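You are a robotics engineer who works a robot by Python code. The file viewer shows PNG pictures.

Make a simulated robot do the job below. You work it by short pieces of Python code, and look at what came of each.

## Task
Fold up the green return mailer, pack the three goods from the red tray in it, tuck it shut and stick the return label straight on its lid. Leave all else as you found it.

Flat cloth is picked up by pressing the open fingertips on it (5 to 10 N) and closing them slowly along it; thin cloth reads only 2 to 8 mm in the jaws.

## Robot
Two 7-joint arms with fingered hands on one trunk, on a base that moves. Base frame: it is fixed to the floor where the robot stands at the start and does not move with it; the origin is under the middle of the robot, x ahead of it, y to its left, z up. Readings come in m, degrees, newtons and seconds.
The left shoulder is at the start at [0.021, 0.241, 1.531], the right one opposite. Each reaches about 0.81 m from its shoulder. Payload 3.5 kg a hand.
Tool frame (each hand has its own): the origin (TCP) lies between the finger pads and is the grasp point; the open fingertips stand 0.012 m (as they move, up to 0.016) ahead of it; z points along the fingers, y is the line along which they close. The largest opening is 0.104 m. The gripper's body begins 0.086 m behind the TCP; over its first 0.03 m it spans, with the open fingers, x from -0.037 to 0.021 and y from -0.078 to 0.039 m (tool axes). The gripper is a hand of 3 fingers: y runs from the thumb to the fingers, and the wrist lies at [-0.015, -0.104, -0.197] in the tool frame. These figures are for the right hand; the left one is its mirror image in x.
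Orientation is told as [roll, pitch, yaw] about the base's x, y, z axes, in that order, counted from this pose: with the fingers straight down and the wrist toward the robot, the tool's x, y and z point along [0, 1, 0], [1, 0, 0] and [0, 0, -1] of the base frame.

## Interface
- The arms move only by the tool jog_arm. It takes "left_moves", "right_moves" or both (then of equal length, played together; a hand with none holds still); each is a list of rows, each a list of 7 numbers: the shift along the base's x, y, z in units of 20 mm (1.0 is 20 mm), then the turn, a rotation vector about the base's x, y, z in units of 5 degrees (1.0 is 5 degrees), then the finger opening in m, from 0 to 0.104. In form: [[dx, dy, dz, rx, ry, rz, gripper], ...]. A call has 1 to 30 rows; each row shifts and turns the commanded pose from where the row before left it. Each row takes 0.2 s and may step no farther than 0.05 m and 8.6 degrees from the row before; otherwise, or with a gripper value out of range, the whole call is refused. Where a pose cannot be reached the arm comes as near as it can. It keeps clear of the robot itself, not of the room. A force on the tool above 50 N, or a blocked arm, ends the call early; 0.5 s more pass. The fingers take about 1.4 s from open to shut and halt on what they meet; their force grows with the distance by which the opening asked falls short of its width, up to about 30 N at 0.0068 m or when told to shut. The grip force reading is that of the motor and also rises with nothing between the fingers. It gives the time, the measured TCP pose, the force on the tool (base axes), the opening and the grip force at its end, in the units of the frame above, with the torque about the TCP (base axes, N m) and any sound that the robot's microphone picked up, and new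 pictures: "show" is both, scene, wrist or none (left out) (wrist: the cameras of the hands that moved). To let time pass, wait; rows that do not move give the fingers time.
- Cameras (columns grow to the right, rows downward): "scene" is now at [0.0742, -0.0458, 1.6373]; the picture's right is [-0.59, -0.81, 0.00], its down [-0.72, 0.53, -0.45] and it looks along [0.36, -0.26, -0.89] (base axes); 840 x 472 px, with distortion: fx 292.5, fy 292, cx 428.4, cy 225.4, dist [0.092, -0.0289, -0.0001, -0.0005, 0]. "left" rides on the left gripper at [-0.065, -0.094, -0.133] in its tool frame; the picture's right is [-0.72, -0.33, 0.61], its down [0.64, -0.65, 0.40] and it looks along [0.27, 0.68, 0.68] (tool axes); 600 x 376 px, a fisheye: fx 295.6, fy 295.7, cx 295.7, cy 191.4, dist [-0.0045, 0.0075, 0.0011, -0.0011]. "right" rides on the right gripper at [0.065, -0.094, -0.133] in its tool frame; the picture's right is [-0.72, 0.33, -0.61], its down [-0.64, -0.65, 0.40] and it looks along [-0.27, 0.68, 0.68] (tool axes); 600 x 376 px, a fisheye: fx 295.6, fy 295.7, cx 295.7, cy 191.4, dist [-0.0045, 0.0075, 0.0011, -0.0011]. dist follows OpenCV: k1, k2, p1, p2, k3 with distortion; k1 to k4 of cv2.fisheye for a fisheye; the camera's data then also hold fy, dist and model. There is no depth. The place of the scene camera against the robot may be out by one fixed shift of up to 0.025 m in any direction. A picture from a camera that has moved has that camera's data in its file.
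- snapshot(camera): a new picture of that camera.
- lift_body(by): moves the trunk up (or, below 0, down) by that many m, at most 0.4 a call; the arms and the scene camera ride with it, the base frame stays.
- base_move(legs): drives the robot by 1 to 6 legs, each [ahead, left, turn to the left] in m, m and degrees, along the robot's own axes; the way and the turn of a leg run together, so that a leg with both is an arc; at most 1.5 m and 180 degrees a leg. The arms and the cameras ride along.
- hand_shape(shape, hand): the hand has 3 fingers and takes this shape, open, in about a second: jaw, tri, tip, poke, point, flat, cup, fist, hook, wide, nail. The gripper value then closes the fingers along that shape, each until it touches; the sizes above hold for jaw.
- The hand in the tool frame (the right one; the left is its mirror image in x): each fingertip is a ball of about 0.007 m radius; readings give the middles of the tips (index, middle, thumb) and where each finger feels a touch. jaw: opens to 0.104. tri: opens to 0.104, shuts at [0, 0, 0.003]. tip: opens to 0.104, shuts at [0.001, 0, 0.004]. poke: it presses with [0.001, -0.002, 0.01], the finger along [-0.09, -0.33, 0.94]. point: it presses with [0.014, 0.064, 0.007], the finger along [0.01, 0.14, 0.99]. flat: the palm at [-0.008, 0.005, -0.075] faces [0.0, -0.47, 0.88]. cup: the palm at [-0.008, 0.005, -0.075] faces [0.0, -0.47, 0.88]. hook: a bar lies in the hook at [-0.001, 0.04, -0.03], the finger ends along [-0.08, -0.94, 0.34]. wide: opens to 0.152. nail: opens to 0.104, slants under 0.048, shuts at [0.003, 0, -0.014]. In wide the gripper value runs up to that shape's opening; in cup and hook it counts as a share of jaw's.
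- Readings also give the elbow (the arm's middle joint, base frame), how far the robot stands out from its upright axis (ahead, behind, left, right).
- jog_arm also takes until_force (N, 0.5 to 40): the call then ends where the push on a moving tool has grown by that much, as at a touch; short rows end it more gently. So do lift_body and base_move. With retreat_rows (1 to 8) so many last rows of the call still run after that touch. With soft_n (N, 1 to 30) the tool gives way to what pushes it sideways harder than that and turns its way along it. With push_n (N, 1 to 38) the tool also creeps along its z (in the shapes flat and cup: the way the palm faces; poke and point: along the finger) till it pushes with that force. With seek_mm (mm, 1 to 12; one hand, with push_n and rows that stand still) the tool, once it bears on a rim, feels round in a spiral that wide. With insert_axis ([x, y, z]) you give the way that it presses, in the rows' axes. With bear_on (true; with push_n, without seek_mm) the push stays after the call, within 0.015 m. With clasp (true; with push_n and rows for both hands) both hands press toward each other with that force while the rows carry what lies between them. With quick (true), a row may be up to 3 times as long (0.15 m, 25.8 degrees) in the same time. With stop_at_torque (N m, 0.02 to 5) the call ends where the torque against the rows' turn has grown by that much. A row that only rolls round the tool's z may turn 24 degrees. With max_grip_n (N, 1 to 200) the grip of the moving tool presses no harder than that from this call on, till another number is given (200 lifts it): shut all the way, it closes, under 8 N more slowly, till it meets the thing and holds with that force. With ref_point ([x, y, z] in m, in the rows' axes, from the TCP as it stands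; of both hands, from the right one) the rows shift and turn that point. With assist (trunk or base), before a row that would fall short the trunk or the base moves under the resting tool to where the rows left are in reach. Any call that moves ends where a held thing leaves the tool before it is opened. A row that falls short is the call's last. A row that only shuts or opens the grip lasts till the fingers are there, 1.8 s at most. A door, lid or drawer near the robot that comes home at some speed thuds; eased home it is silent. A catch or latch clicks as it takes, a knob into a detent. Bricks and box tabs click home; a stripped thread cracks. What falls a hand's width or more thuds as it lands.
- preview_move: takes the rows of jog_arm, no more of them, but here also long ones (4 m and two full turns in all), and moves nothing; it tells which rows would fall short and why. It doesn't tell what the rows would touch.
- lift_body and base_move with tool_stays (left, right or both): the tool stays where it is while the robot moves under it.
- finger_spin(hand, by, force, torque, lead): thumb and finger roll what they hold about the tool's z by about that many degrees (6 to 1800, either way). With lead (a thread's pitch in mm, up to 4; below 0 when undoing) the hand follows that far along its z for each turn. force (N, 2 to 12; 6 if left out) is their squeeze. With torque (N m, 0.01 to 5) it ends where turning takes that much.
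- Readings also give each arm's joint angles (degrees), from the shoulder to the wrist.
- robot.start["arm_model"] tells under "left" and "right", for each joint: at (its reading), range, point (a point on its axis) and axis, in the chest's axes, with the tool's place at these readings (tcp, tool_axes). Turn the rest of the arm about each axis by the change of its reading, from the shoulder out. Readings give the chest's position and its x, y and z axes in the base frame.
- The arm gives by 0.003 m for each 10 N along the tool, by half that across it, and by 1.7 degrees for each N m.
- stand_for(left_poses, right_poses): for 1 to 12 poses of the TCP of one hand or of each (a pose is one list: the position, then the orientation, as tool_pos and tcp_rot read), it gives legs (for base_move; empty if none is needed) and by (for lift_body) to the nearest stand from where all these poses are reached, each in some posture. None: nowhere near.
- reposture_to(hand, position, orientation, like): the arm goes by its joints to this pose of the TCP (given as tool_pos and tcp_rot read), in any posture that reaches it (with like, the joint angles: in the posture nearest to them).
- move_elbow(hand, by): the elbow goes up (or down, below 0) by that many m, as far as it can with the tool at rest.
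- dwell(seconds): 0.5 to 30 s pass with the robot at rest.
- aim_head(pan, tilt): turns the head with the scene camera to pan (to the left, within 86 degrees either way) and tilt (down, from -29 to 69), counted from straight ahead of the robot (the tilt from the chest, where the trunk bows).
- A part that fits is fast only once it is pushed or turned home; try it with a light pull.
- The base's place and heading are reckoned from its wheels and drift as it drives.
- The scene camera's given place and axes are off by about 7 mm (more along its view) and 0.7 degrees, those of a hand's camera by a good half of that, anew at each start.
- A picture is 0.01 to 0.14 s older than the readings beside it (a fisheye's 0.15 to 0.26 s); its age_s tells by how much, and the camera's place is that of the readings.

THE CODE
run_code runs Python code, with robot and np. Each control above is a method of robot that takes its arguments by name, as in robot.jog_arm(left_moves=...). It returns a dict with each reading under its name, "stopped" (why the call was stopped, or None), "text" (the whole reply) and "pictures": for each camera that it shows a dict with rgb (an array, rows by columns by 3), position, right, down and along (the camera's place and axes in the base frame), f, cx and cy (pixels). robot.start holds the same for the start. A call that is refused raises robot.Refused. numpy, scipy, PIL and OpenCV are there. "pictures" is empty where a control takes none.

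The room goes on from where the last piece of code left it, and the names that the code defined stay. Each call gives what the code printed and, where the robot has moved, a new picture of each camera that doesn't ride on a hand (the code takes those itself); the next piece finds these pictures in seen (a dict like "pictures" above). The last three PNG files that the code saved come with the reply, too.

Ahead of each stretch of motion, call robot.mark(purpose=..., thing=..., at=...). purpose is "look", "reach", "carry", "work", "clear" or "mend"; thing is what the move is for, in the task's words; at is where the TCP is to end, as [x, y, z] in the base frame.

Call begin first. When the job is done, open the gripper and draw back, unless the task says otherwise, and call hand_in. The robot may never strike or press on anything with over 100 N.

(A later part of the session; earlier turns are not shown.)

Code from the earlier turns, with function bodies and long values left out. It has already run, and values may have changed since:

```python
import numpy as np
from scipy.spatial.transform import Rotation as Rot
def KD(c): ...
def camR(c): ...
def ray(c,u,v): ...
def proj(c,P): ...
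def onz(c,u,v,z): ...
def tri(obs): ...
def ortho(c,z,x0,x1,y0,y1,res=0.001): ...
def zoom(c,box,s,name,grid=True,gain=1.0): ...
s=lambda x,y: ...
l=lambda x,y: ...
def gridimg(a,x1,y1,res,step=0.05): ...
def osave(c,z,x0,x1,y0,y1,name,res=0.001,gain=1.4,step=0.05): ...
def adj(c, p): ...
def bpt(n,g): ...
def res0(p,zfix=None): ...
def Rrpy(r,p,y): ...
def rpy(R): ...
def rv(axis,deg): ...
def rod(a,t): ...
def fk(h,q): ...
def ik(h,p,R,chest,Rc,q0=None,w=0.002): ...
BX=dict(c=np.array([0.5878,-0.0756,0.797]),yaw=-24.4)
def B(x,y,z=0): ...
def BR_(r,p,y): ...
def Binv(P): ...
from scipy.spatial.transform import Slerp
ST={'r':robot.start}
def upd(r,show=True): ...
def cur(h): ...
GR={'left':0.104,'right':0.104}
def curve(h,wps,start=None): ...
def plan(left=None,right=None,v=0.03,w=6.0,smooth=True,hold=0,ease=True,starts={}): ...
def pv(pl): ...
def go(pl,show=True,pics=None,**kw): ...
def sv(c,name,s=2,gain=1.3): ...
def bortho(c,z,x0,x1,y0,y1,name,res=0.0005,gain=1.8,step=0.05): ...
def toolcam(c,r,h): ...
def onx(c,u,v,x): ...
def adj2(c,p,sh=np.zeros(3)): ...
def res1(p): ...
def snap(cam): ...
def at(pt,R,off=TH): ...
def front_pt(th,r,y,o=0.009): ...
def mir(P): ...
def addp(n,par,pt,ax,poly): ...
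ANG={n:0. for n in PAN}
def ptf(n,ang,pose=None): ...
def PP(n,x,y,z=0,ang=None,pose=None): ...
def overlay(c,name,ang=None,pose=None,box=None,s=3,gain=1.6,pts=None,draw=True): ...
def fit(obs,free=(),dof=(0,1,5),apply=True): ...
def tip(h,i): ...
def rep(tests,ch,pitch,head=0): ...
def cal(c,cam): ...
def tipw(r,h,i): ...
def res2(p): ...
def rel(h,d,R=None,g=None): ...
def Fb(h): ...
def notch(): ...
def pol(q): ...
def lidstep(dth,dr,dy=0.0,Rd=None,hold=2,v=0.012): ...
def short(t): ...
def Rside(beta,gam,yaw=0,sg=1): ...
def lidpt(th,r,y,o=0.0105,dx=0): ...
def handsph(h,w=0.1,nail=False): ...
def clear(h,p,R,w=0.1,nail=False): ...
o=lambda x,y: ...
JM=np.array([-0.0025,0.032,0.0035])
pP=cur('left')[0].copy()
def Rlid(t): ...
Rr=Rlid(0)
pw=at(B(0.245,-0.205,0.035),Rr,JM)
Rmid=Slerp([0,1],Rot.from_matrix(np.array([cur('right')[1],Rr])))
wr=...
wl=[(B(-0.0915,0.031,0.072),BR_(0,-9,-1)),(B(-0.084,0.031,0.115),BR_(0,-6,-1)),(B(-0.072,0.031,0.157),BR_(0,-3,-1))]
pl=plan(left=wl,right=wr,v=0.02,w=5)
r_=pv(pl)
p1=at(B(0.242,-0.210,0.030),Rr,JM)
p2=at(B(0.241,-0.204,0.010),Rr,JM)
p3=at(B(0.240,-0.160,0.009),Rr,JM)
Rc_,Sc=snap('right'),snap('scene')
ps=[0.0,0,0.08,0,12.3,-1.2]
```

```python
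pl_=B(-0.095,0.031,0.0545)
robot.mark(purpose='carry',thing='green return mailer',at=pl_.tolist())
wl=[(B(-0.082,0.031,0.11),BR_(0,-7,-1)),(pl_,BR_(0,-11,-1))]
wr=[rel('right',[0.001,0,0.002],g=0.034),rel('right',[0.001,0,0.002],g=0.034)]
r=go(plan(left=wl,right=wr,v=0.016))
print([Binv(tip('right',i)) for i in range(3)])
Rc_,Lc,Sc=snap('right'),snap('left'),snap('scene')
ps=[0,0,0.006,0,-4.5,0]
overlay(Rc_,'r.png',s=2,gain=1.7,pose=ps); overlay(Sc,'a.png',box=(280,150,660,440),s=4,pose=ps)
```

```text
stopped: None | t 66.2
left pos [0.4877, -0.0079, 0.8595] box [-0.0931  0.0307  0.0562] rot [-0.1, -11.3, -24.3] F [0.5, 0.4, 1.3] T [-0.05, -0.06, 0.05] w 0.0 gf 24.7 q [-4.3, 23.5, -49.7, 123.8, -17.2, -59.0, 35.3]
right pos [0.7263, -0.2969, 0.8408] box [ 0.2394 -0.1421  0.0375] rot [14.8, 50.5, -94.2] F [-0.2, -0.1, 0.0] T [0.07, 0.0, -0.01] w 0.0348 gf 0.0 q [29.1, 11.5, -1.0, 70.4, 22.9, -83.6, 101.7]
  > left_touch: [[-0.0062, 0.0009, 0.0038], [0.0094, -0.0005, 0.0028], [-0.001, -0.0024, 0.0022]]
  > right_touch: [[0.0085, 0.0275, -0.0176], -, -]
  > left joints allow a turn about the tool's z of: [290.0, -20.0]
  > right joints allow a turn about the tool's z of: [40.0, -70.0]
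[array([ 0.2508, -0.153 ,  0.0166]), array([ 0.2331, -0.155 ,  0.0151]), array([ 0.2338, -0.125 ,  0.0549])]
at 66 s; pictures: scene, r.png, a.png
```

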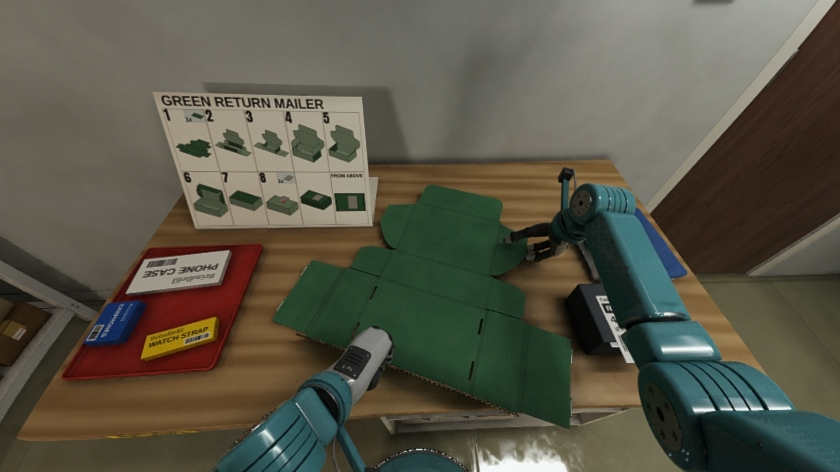

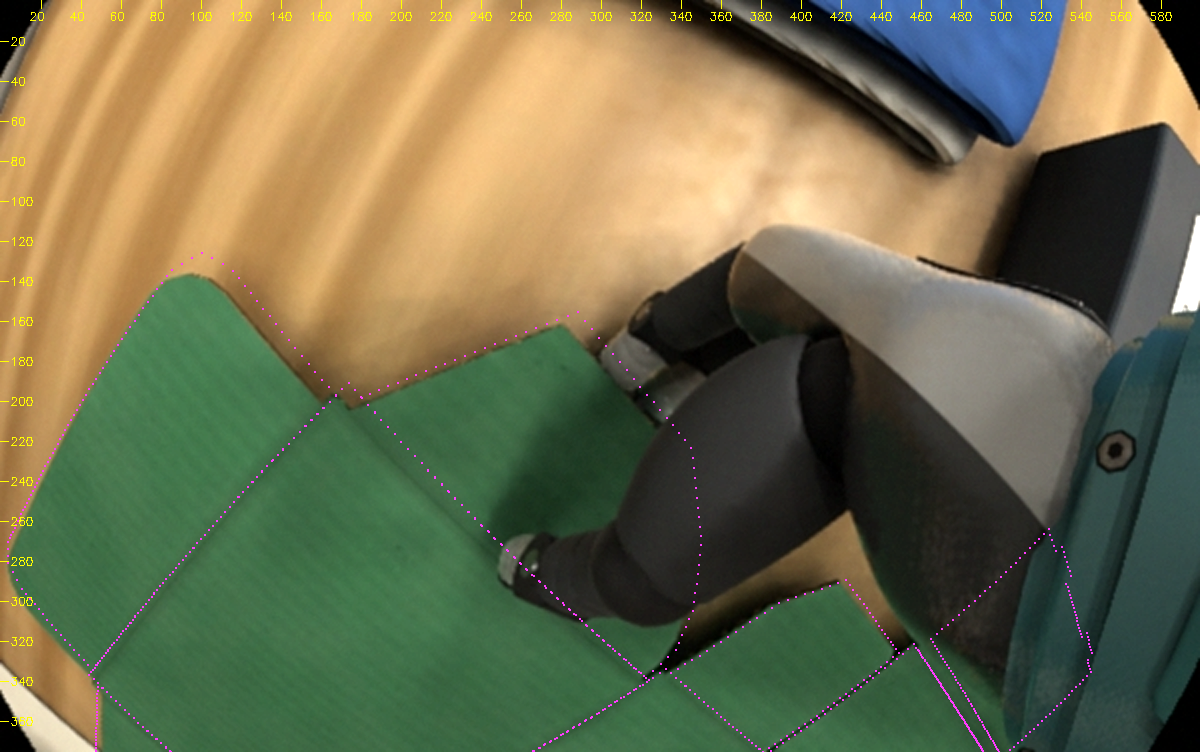

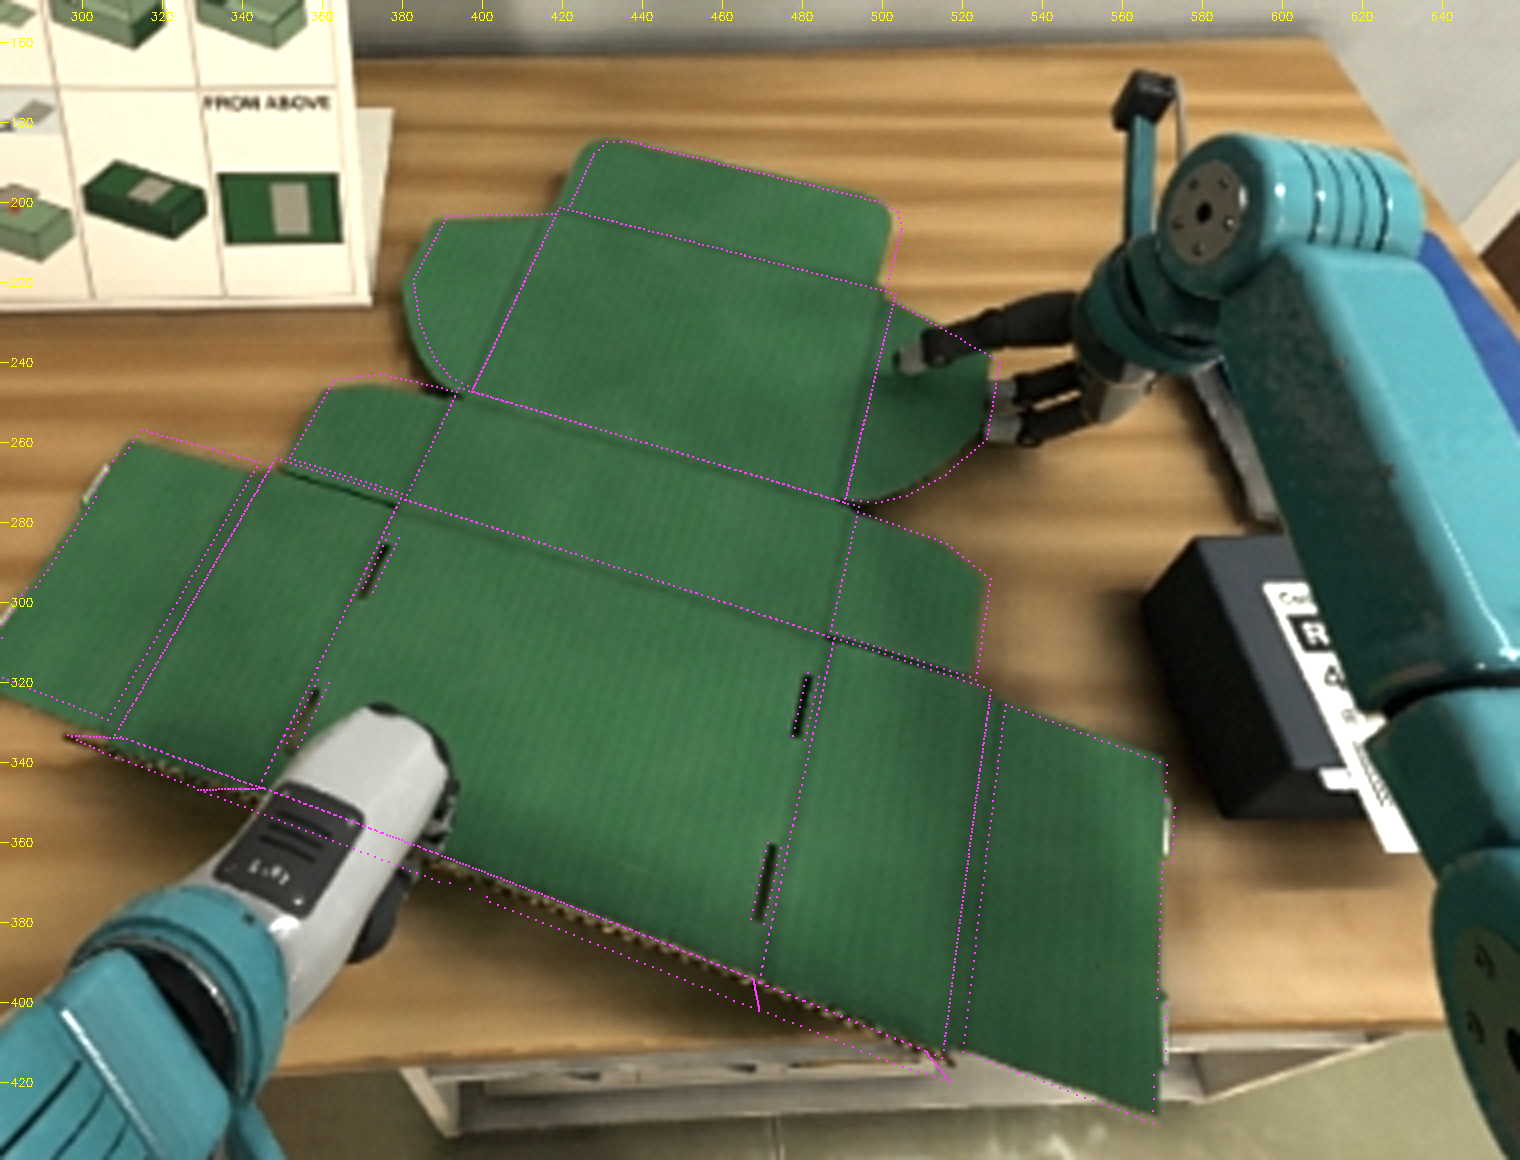

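```python
Rh=BR_(0,6,0)
robot.mark(purpose='reach',thing='base of the mailer, to hold it down',at=B(-0.078,0.03,0.009).tolist())
r=go(plan(left=[(B(-0.092,0.031,0.055),BR_(0,-8,-1),0.04),(B(-0.083,0.03,0.04),BR_(0,0,0),0.08),(B(-0.078,0.03,0.022),Rh,0.08)],v=[0.0006,0.007,0.008]),False,max_grip_n=200)
r=go(plan(left=[(B(-0.078,0.03,0.0),Rh,0.08)],v=0.004,ease=False),until_force=5)
robot.mark(purpose='work',thing='base of the mailer, held down',at=cur('left')[0].tolist())
r=upd(robot.jog_arm(left_moves=[[0,0,0,0,0,0,0.08]]*4,push_n=24,bear_on=True))
print([Binv(tip('left',i)) for i in range(3)])
Rc_,Lc,Sc=snap('right'),snap('left'),snap('scene')
an={'back':7,'lid':4,'flR':3}
overlay(Rc_,'r.png',an,s=2,gain=1.7); overlay(Lc,'l.png',an,s=2,gain=1.7); overlay(Sc,'a.png',an,box=(280,150,660,440),s=4)
```

```text
stopped: stopped in row 4 (left hand): the force on the tool changed by as much as was asked; the commanded pose now lies on the row's line, as far along as the tool got | t 69.8
left pos [0.5003, -0.0138, 0.8202] box [-0.0792  0.0302  0.0169] rot [0.3, 5.8, -22.7] F [-0.1, 1.5, 2.1] T [-0.03, -0.09, 0.02] w 0.0794 gf 0.1 q [6.3, 15.3, -49.4, 111.4, -3.6, -74.0, 30.2]
right pos [0.7263, -0.2969, 0.841] box [ 0.2394 -0.1421  0.0377] rot [15.0, 50.4, -94.2] F [0.4, -0.6, -1.4] T [0.02, -0.01, -0.01] w 0.0331 gf 0.0 q [29.1, 11.5, -1.0, 70.2, 22.9, -83.5, 101.6]
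  > left_touch: [-, [0.0072, 0.0482, 0.0113], -]
  > right_touch: [[0.0083, 0.026, -0.0152], -, -]
  > left joints allow a turn about the tool's z of: [220.0, -40.0]
  > stopped in row 4 (left hand): the force on the tool changed by as much as was asked; the commanded pose now lies on the row's line, as far along as the tool got
stopped: None | t 71.1
left pos [0.5028, -0.0144, 0.8164] box [-0.0767  0.0306  0.0131] rot [0.1, 3.7, -22.9] F [-3.0, 3.7, 22.9] T [-0.26, -0.95, 0.11] w 0.078 gf 0.0 q [5.4, 15.8, -49.4, 111.1, -5.0, -70.7, 30.7]
right pos [0.7246, -0.2971, 0.8415] box [ 0.2379 -0.143   0.0382] rot [15.0, 50.4, -94.2] F [-0.2, -0.4, -1.2] T [0.04, -0.05, 0.02] w 0.0344 gf 0.0 q [29.1, 11.5, -1.0, 70.1, 22.9, -83.4, 101.6]
  > left_mean force: [-1.94, 3.13, 17.4]
  > left_still pressing with: 24
  > left_touch: [[-0.0094, 0.0505, 0.0108], [0.0089, 0.0449, 0.0115], -]
  > right_mean force: [0.6, -0.32, -0.88]
  > right_touch: [[0.0074, 0.0249, -0.0153], -, -]
  > left joints allow a turn about the tool's z of: [220.0, -40.0]
[array([-0.0312,  0.025 ,  0.0064]), array([-0.0324,  0.0412,  0.0069]), array([-0.1246,  0.0302,  0.0135])]
at 71 s; pictures: scene, r.png, l.png, a.png
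```

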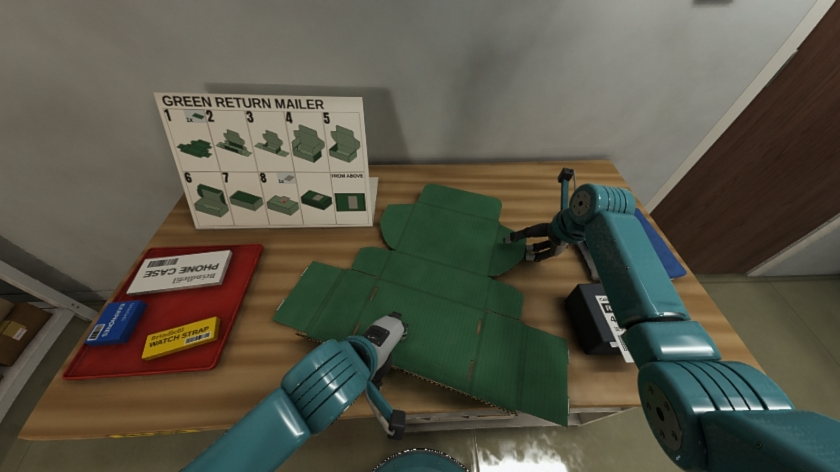

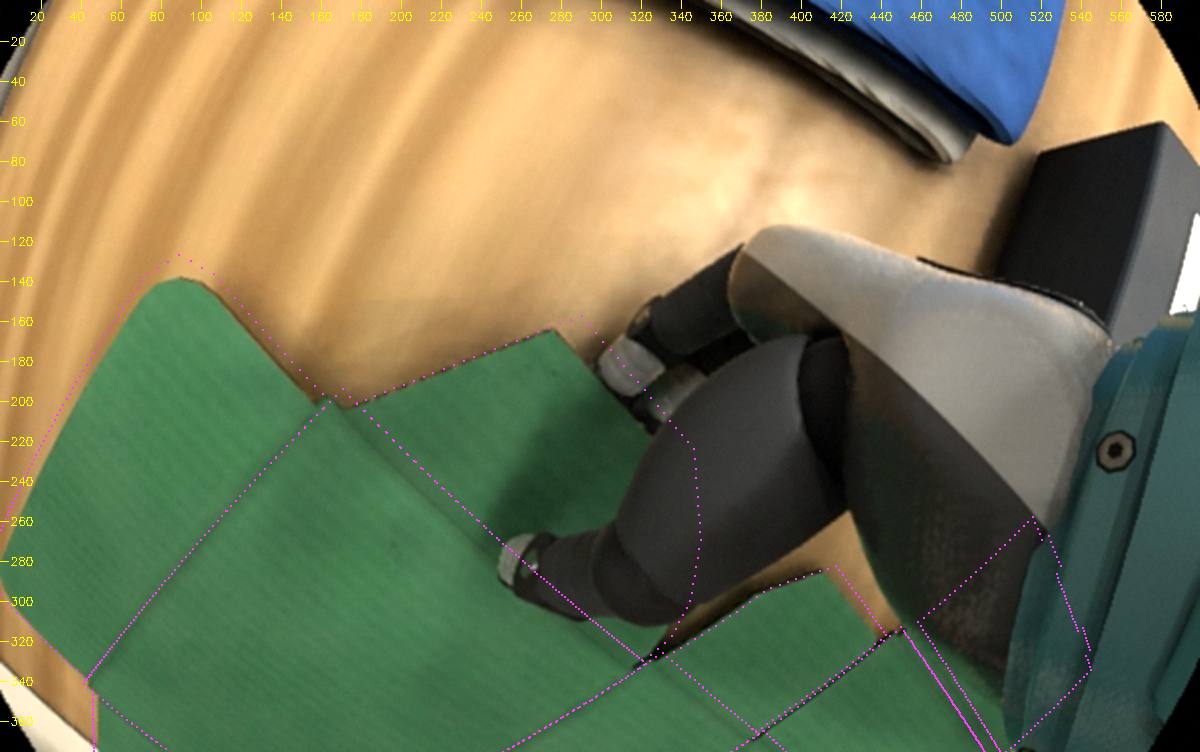

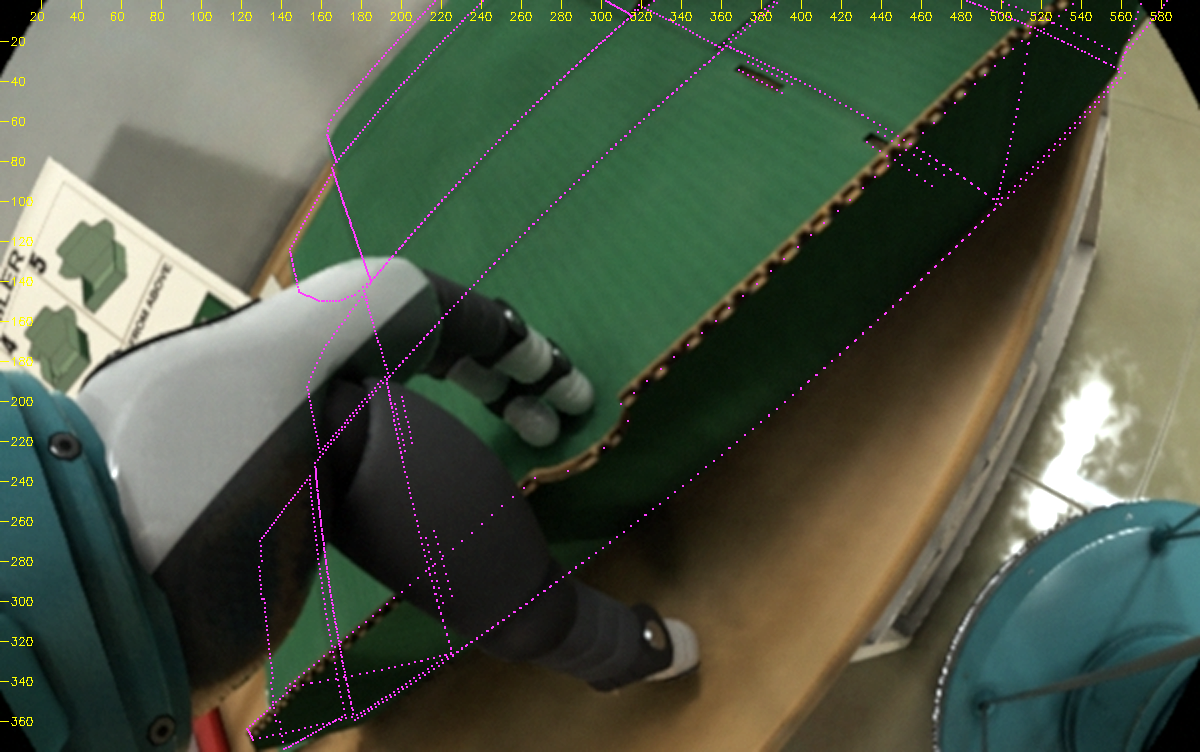

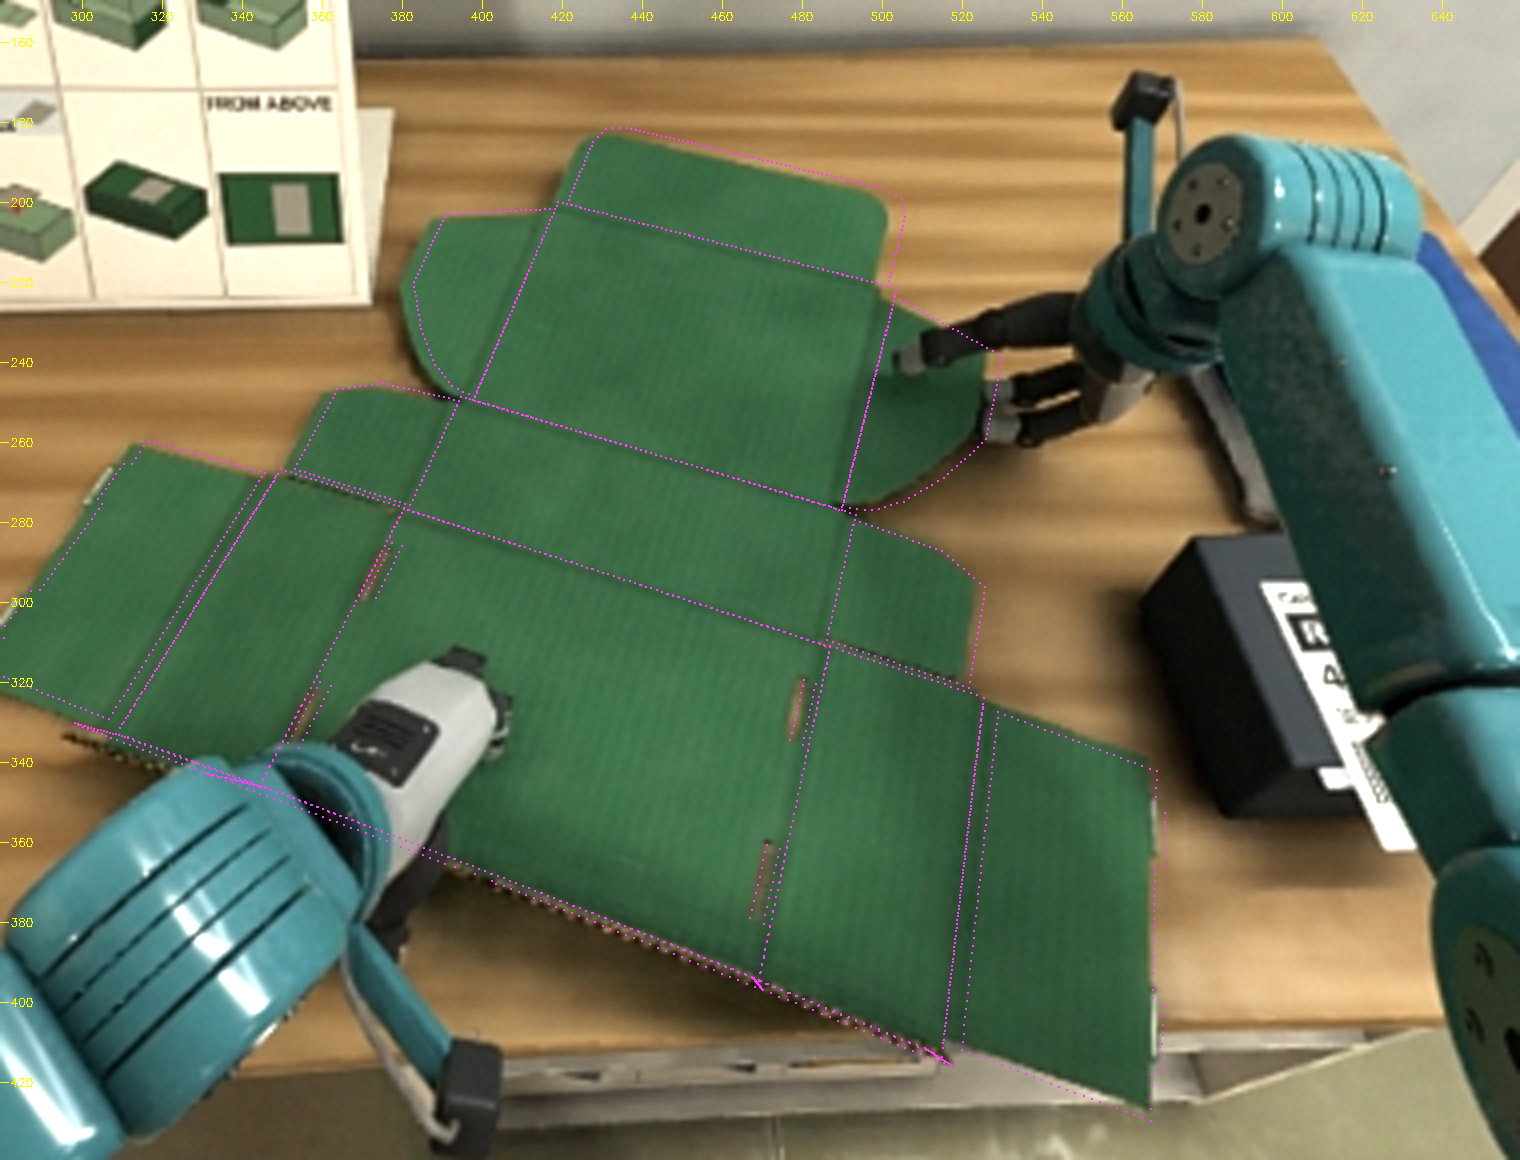

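```python
ANG.update(back=7,lid=3,flR=5,front=74)
fit([(Sc,'sbR',*o(797,708)),(Sc,'sfR',*o(761,880)),(Sc,'ifR',*o(1150,1110)),(Sc,'ibR',*o(1151,758)),(Sc,'ftL',*o(432,216)),(Sc,'ibL',*o(136,445)),(Sc,'sbL',*o(374,573)),(Sc,'ebR',*o(979,581)),(Rc_,'ftR',277,164),(Rc_,'ebR',412,285),(Lc,'sbR',380,38),(Lc,'notch',299,226)],['front','back','lid','flR'])
def jm():
    p,R=cur('right'); f=np.array(ST['r']['right_fingertips']); return (f[0]+f[1])/2
JM=jm(); q=Binv(cur('right')[0]+cur('right')[1]@JM); print(JM,q,pol(q))
def Rlid(t):
    s_=np.clip((t-12)/96,0,1); s2=np.clip((t-108)/45,0,1); s0=np.clip((t-8)/17,0,1); return Rside(38-7*s0-3*s2,78-70*s_-20*s2,28*s_-1)
wp=[(at(lidpt(t,r_,y,0.011),Rlid(t),JM),Rlid(t)) for t,r_,y in [(16,0.163,-0.155),(26,0.163,-0.153),(36,0.163,-0.152),(48,0.163,-0.152)]]
robot.mark(purpose='work',thing='back wall and lid of the mailer',at=at(lidpt(110,0.163,-0.152),Rlid(110),JM).tolist())
r=go(plan(right=wp,v=0.016,hold=2))
Rc_,Lc,Sc=snap('right'),snap('left'),snap('scene')
an={'back':43,'lid':10,'flR':10}
overlay(Rc_,'r.png',an,s=2,gain=1.7); overlay(Lc,'l.png',an,s=2,gain=1.7); overlay(Sc,'a.png',an,box=(280,80,660,440),s=3)
```

```text
pose [-0.0011  0.0026  0.      0.      0.      0.931 ] {'front': np.float64(76.1), 'back': np.float64(8.2), 'lid': np.float64(0.1), 'flR': np.float64(8.4)}
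res [[-0.1, -0.2], [-0.0, -0.2], [-0.8, -0.3], [-0.7, 0.7], [0.7, 0.4], [0.2, 0.3], [0.5, -0.2], [-0.6, -0.3], [0.5, 0.1], [-0.2, 0.3], [-1.7, 1.6], [0.8, -0.5]]
{'c': array([ 0.5615, -0.0698,  0.8033]), 'yaw': np.float64(-22.06902040936616)}
[-0.0029  0.024   0.0037] [ 0.2386 -0.1614  0.017 ] (np.float64(0.16096823024913237), np.float64(6.058847816801142))
stopped: None | t 73.8
left pos [0.5029, -0.0142, 0.818] box [-0.0751  0.0295  0.0147] rot [0.3, 3.4, -22.7] F [-5.6, 6.0, 25.2] T [-0.2, -1.1, 0.23] w 0.0799 gf 0.1 q [5.2, 15.8, -49.5, 111.3, -5.5, -70.9, 30.9]
right pos [0.6753, -0.2731, 0.9365] box [ 0.1819 -0.1457  0.1332] rot [45.8, 42.3, -45.6] F [1.1, -1.0, -1.6] T [0.0, -0.06, -0.01] w 0.0346 gf 0.1 q [14.5, 17.6, 2.3, 101.4, 38.1, -83.0, 80.1]
  > left_mean force: [-4.93, 5.23, 26.8]
  > left_still pressing with: 24
  > left_touch: [-, [0.0076, 0.0466, 0.0126], -]
  > right_mean force: [0.99, -0.79, -1.89]
  > right_touch: [-, [-0.0115, 0.0184, 0.0035], -]
  > right joints allow a turn about the tool's z of: [110.0, -140.0]
at 74 s; pictures: scene, r.png, l.png, a.png
```

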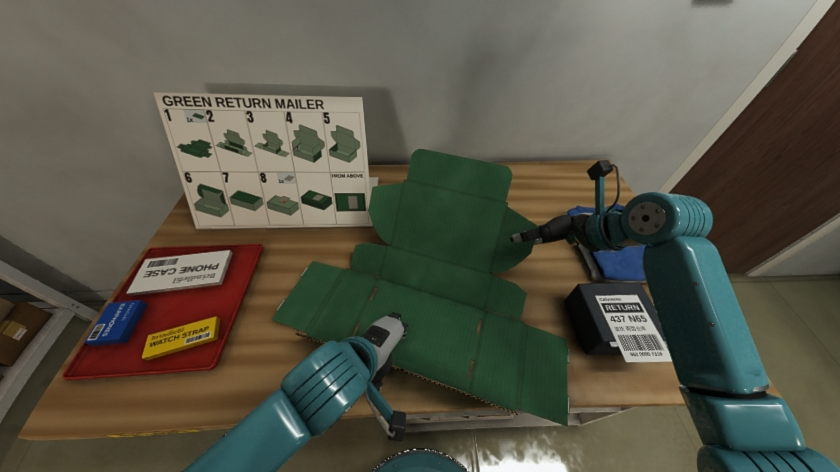

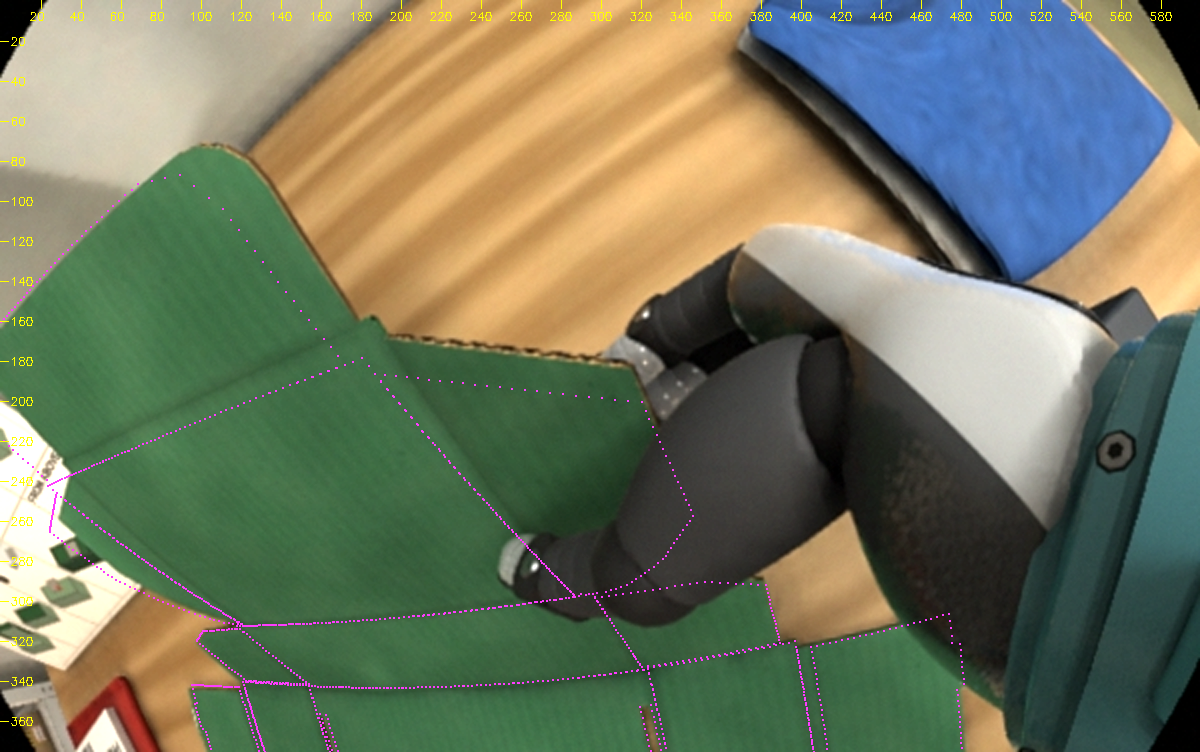

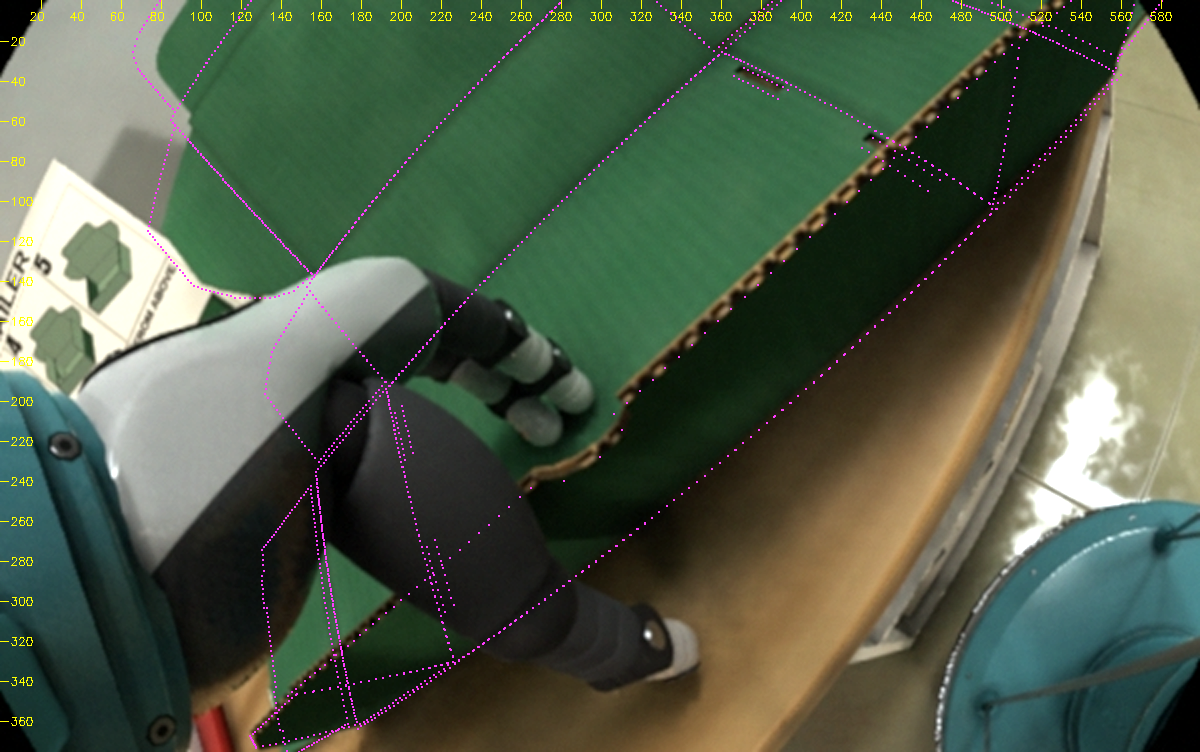

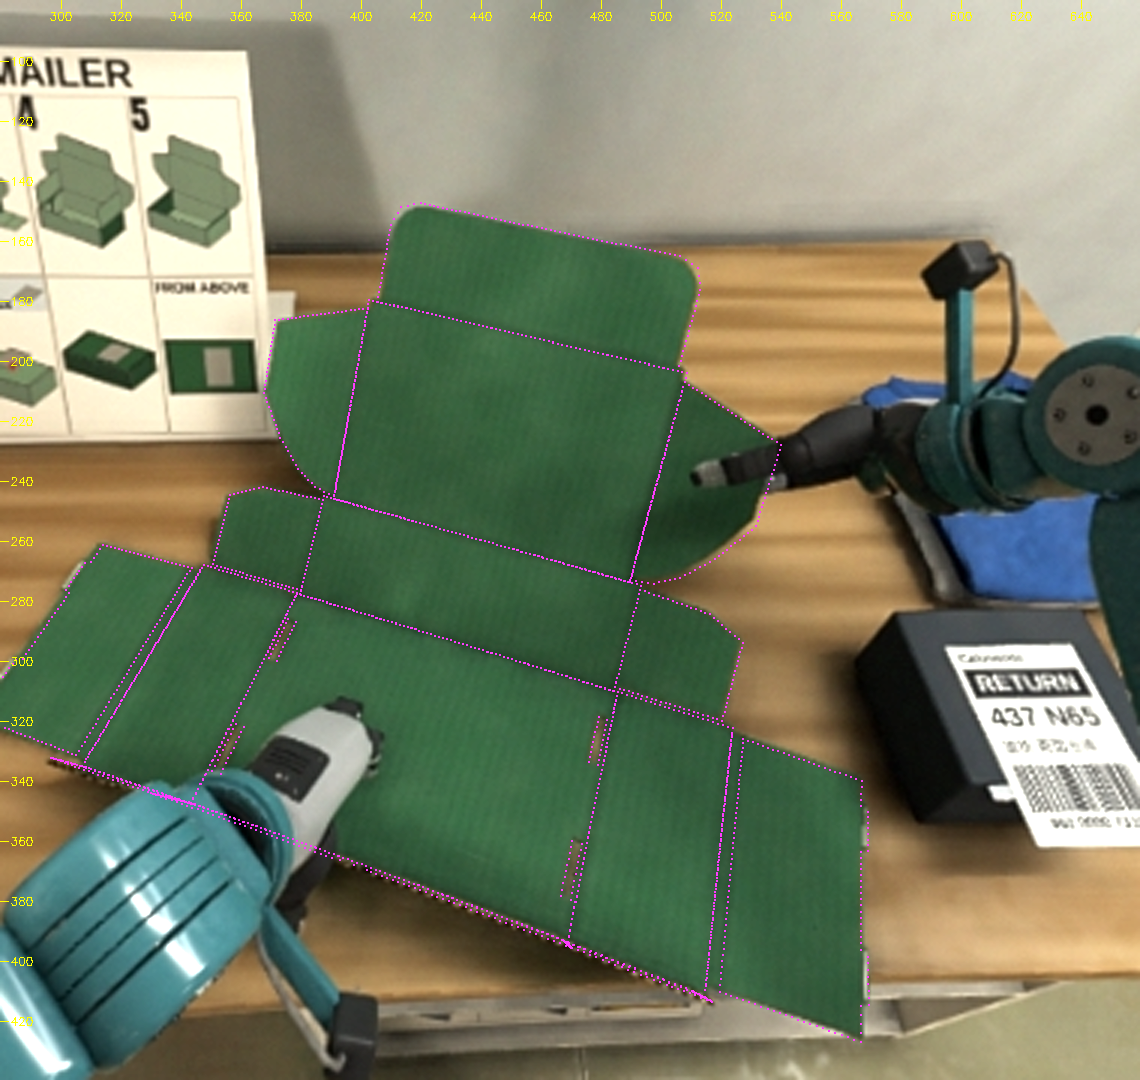

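```python
wp=[(at(lidpt(t,r_,y,0.008),Rlid(t),JM),Rlid(t)) for t,r_,y in [(60,0.163,-0.150),(75,0.163,-0.149),(90,0.163,-0.148),(105,0.163,-0.148),(120,0.163,-0.148)]]
pl=plan(right=wp,v=0.022,hold=2); r_=pv(pl)
if 'every row' in r_['text']:
    r=go(pl)
    Rc_,Lc,Sc=snap('right'),snap('left'),snap('scene')
    an={'back':113,'lid':7,'flR':15}
    overlay(Rc_,'r.png',an,s=2,gain=1.7); overlay(Lc,'l.png',an,s=2,gain=1.7); overlay(Sc,'a.png',an,box=(240,150,660,470),s=3)
```

```text
14 rows: every row is in reach
right fingertips at the last pose, as now bent (base frame): [[0.51, -0.204, 0.955], [0.51, -0.213, 0.941], [0.462, -0.211, 0.953]]
stopped: None | t 77.8
left pos [0.501, -0.0146, 0.8169] box [-0.0768  0.0284  0.0136] rot [0.3, 3.6, -22.9] F [-6.3, 4.6, 23.4] T [-0.17, -1.02, 0.19] w 0.08 gf 0.0 q [5.2, 15.9, -49.5, 111.3, -5.3, -71.0, 30.8]
right pos [0.4868, -0.2126, 0.9527] box [-0.0155 -0.1604  0.1494] rot [59.5, 2.2, 3.5] F [0.3, -0.1, 1.4] T [-0.03, -0.05, -0.02] w 0.0358 gf 0.0 q [-24.2, 22.3, 9.2, 123.8, 77.6, -56.4, 10.3]
  > left_mean force: [-6.71, 5.4, 24.51]
  > left_still pressing with: 24
  > left_touch: [-, [0.0077, 0.0482, 0.0112], -]
  > right_mean force: [0.45, -0.37, 0.81]
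  > right_touch: [-, [-0.0154, 0.0235, 0.0112], -]
  > right joints allow a turn about the tool's z of: [140.0, -190.0]
at 78 s; pictures: scene, r.png, l.png, a.png
```

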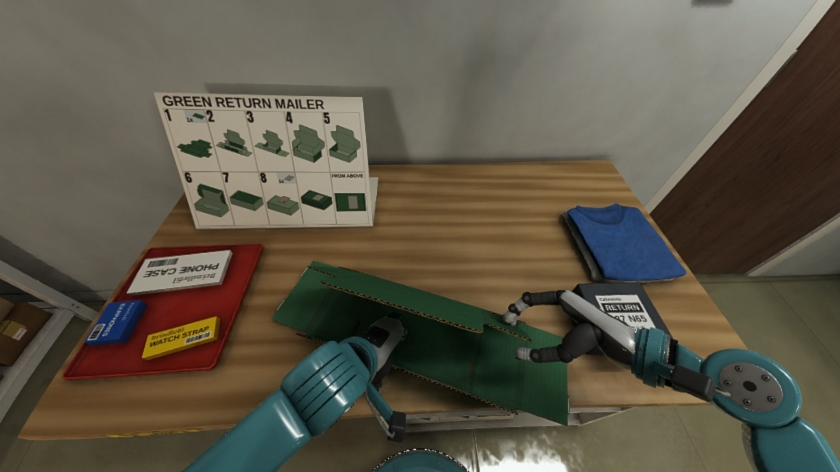

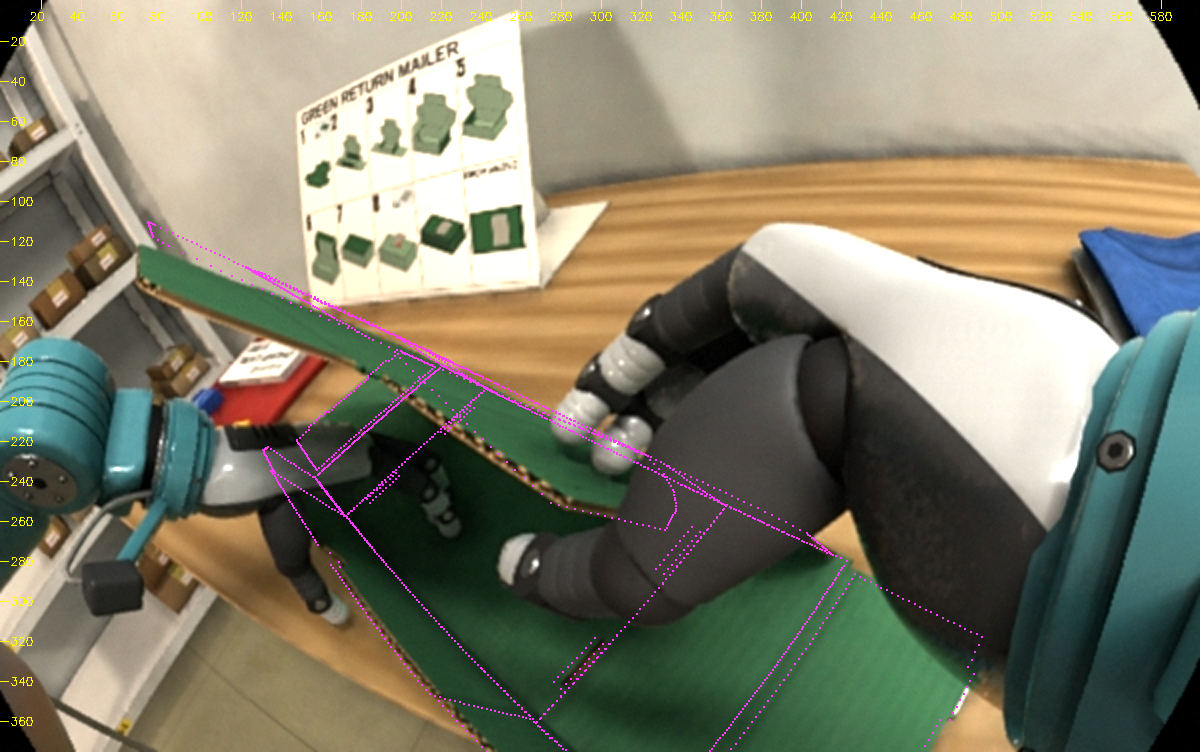

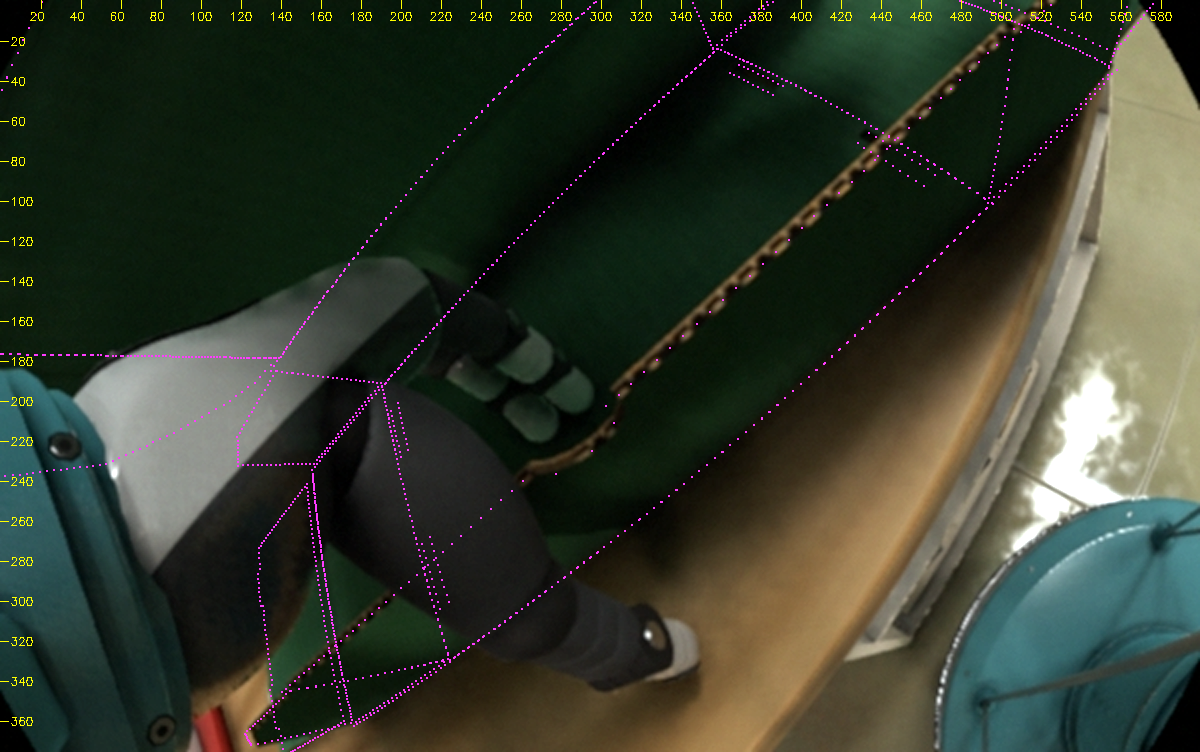

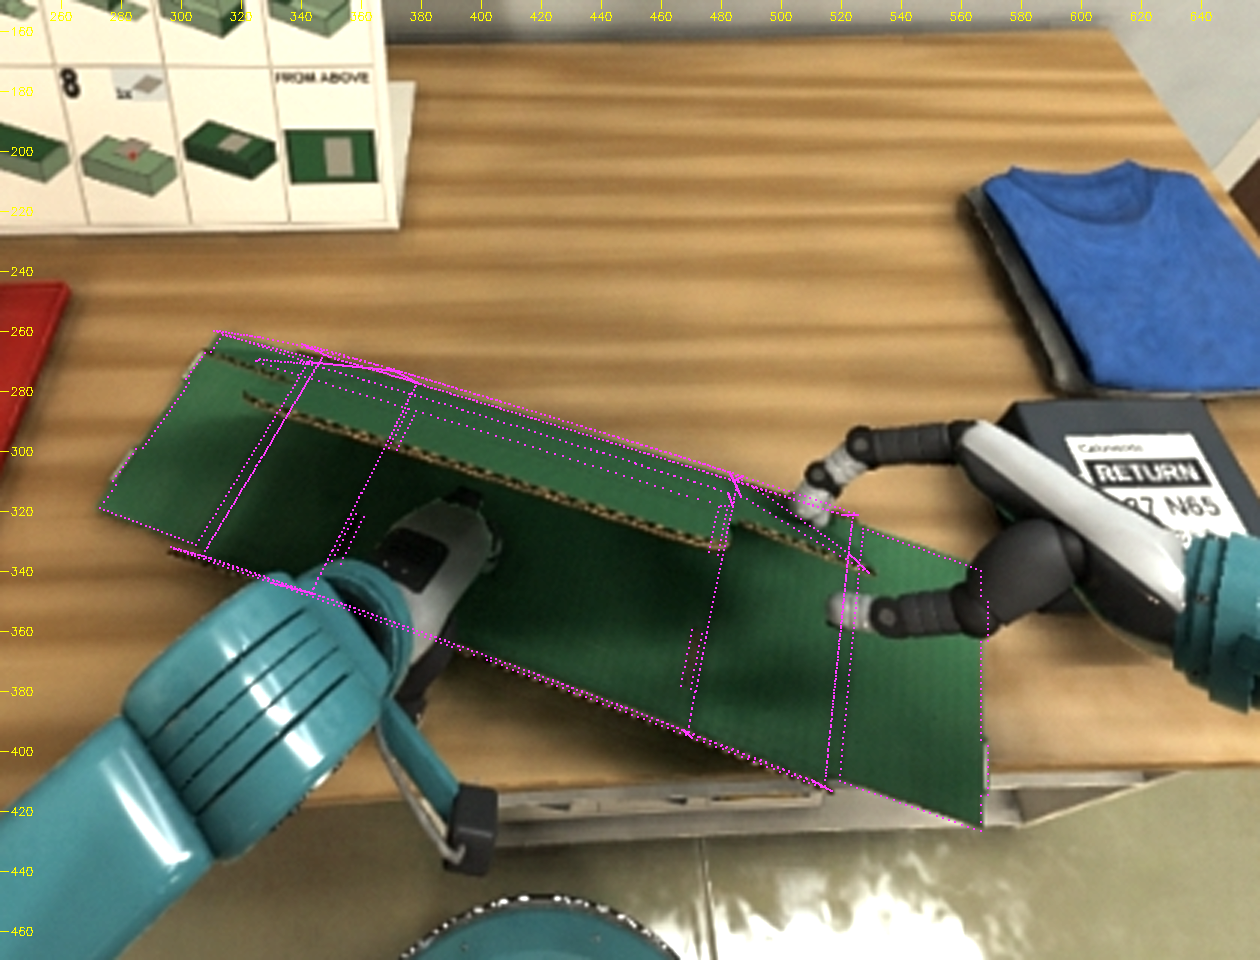

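```python
Rk=Rlid(105)
wp=[(at(lidpt(t,r_,y,0.008),R_,JM),R_) for t,r_,y,R_ in [(100,0.163,-0.148,Rlid(112)),(80,0.163,-0.149,Rk),(60,0.163,-0.150,Rk)]]
r=go(plan(right=wp,v=0.026,hold=2))
Rc_,Sc=snap('right'),snap('scene')
an={'back':58,'lid':3,'flR':3}
overlay(Rc_,'r.png',an,s=2,gain=1.7); overlay(Sc,'a.png',an,box=(240,100,660,440),s=3)
```

```text
stopped: None | t 79.8
left pos [0.5014, -0.0144, 0.817] box [-0.0765  0.0287  0.0137] rot [0.2, 3.6, -22.8] F [-5.7, 5.6, 24.3] T [-0.17, -1.05, 0.2] w 0.08 gf 0.2 q [5.2, 15.9, -49.5, 111.3, -5.4, -71.0, 30.8]
right pos [0.6357, -0.2718, 0.949] box [ 0.1447 -0.1593  0.1457] rot [58.9, 8.9, -1.0] F [0.5, -0.4, 0.0] T [-0.01, 0.0, -0.02] w 0.0345 gf 0.0 q [6.6, 28.2, 3.1, 95.6, 77.5, -62.8, 18.2]
  > left_mean force: [-5.78, 5.04, 24.51]
  > left_still pressing with: 24
  > left_touch: [-, [0.0073, 0.0485, 0.0122], -]
  > right_mean force: [0.15, 0.41, -0.18]
  > right_touch: [[0.0092, 0.0178, 0.0037], -, -]
  > right joints allow a turn about the tool's z of: [150.0, -90.0]
at 80 s; pictures: scene, r.png, a.png
```

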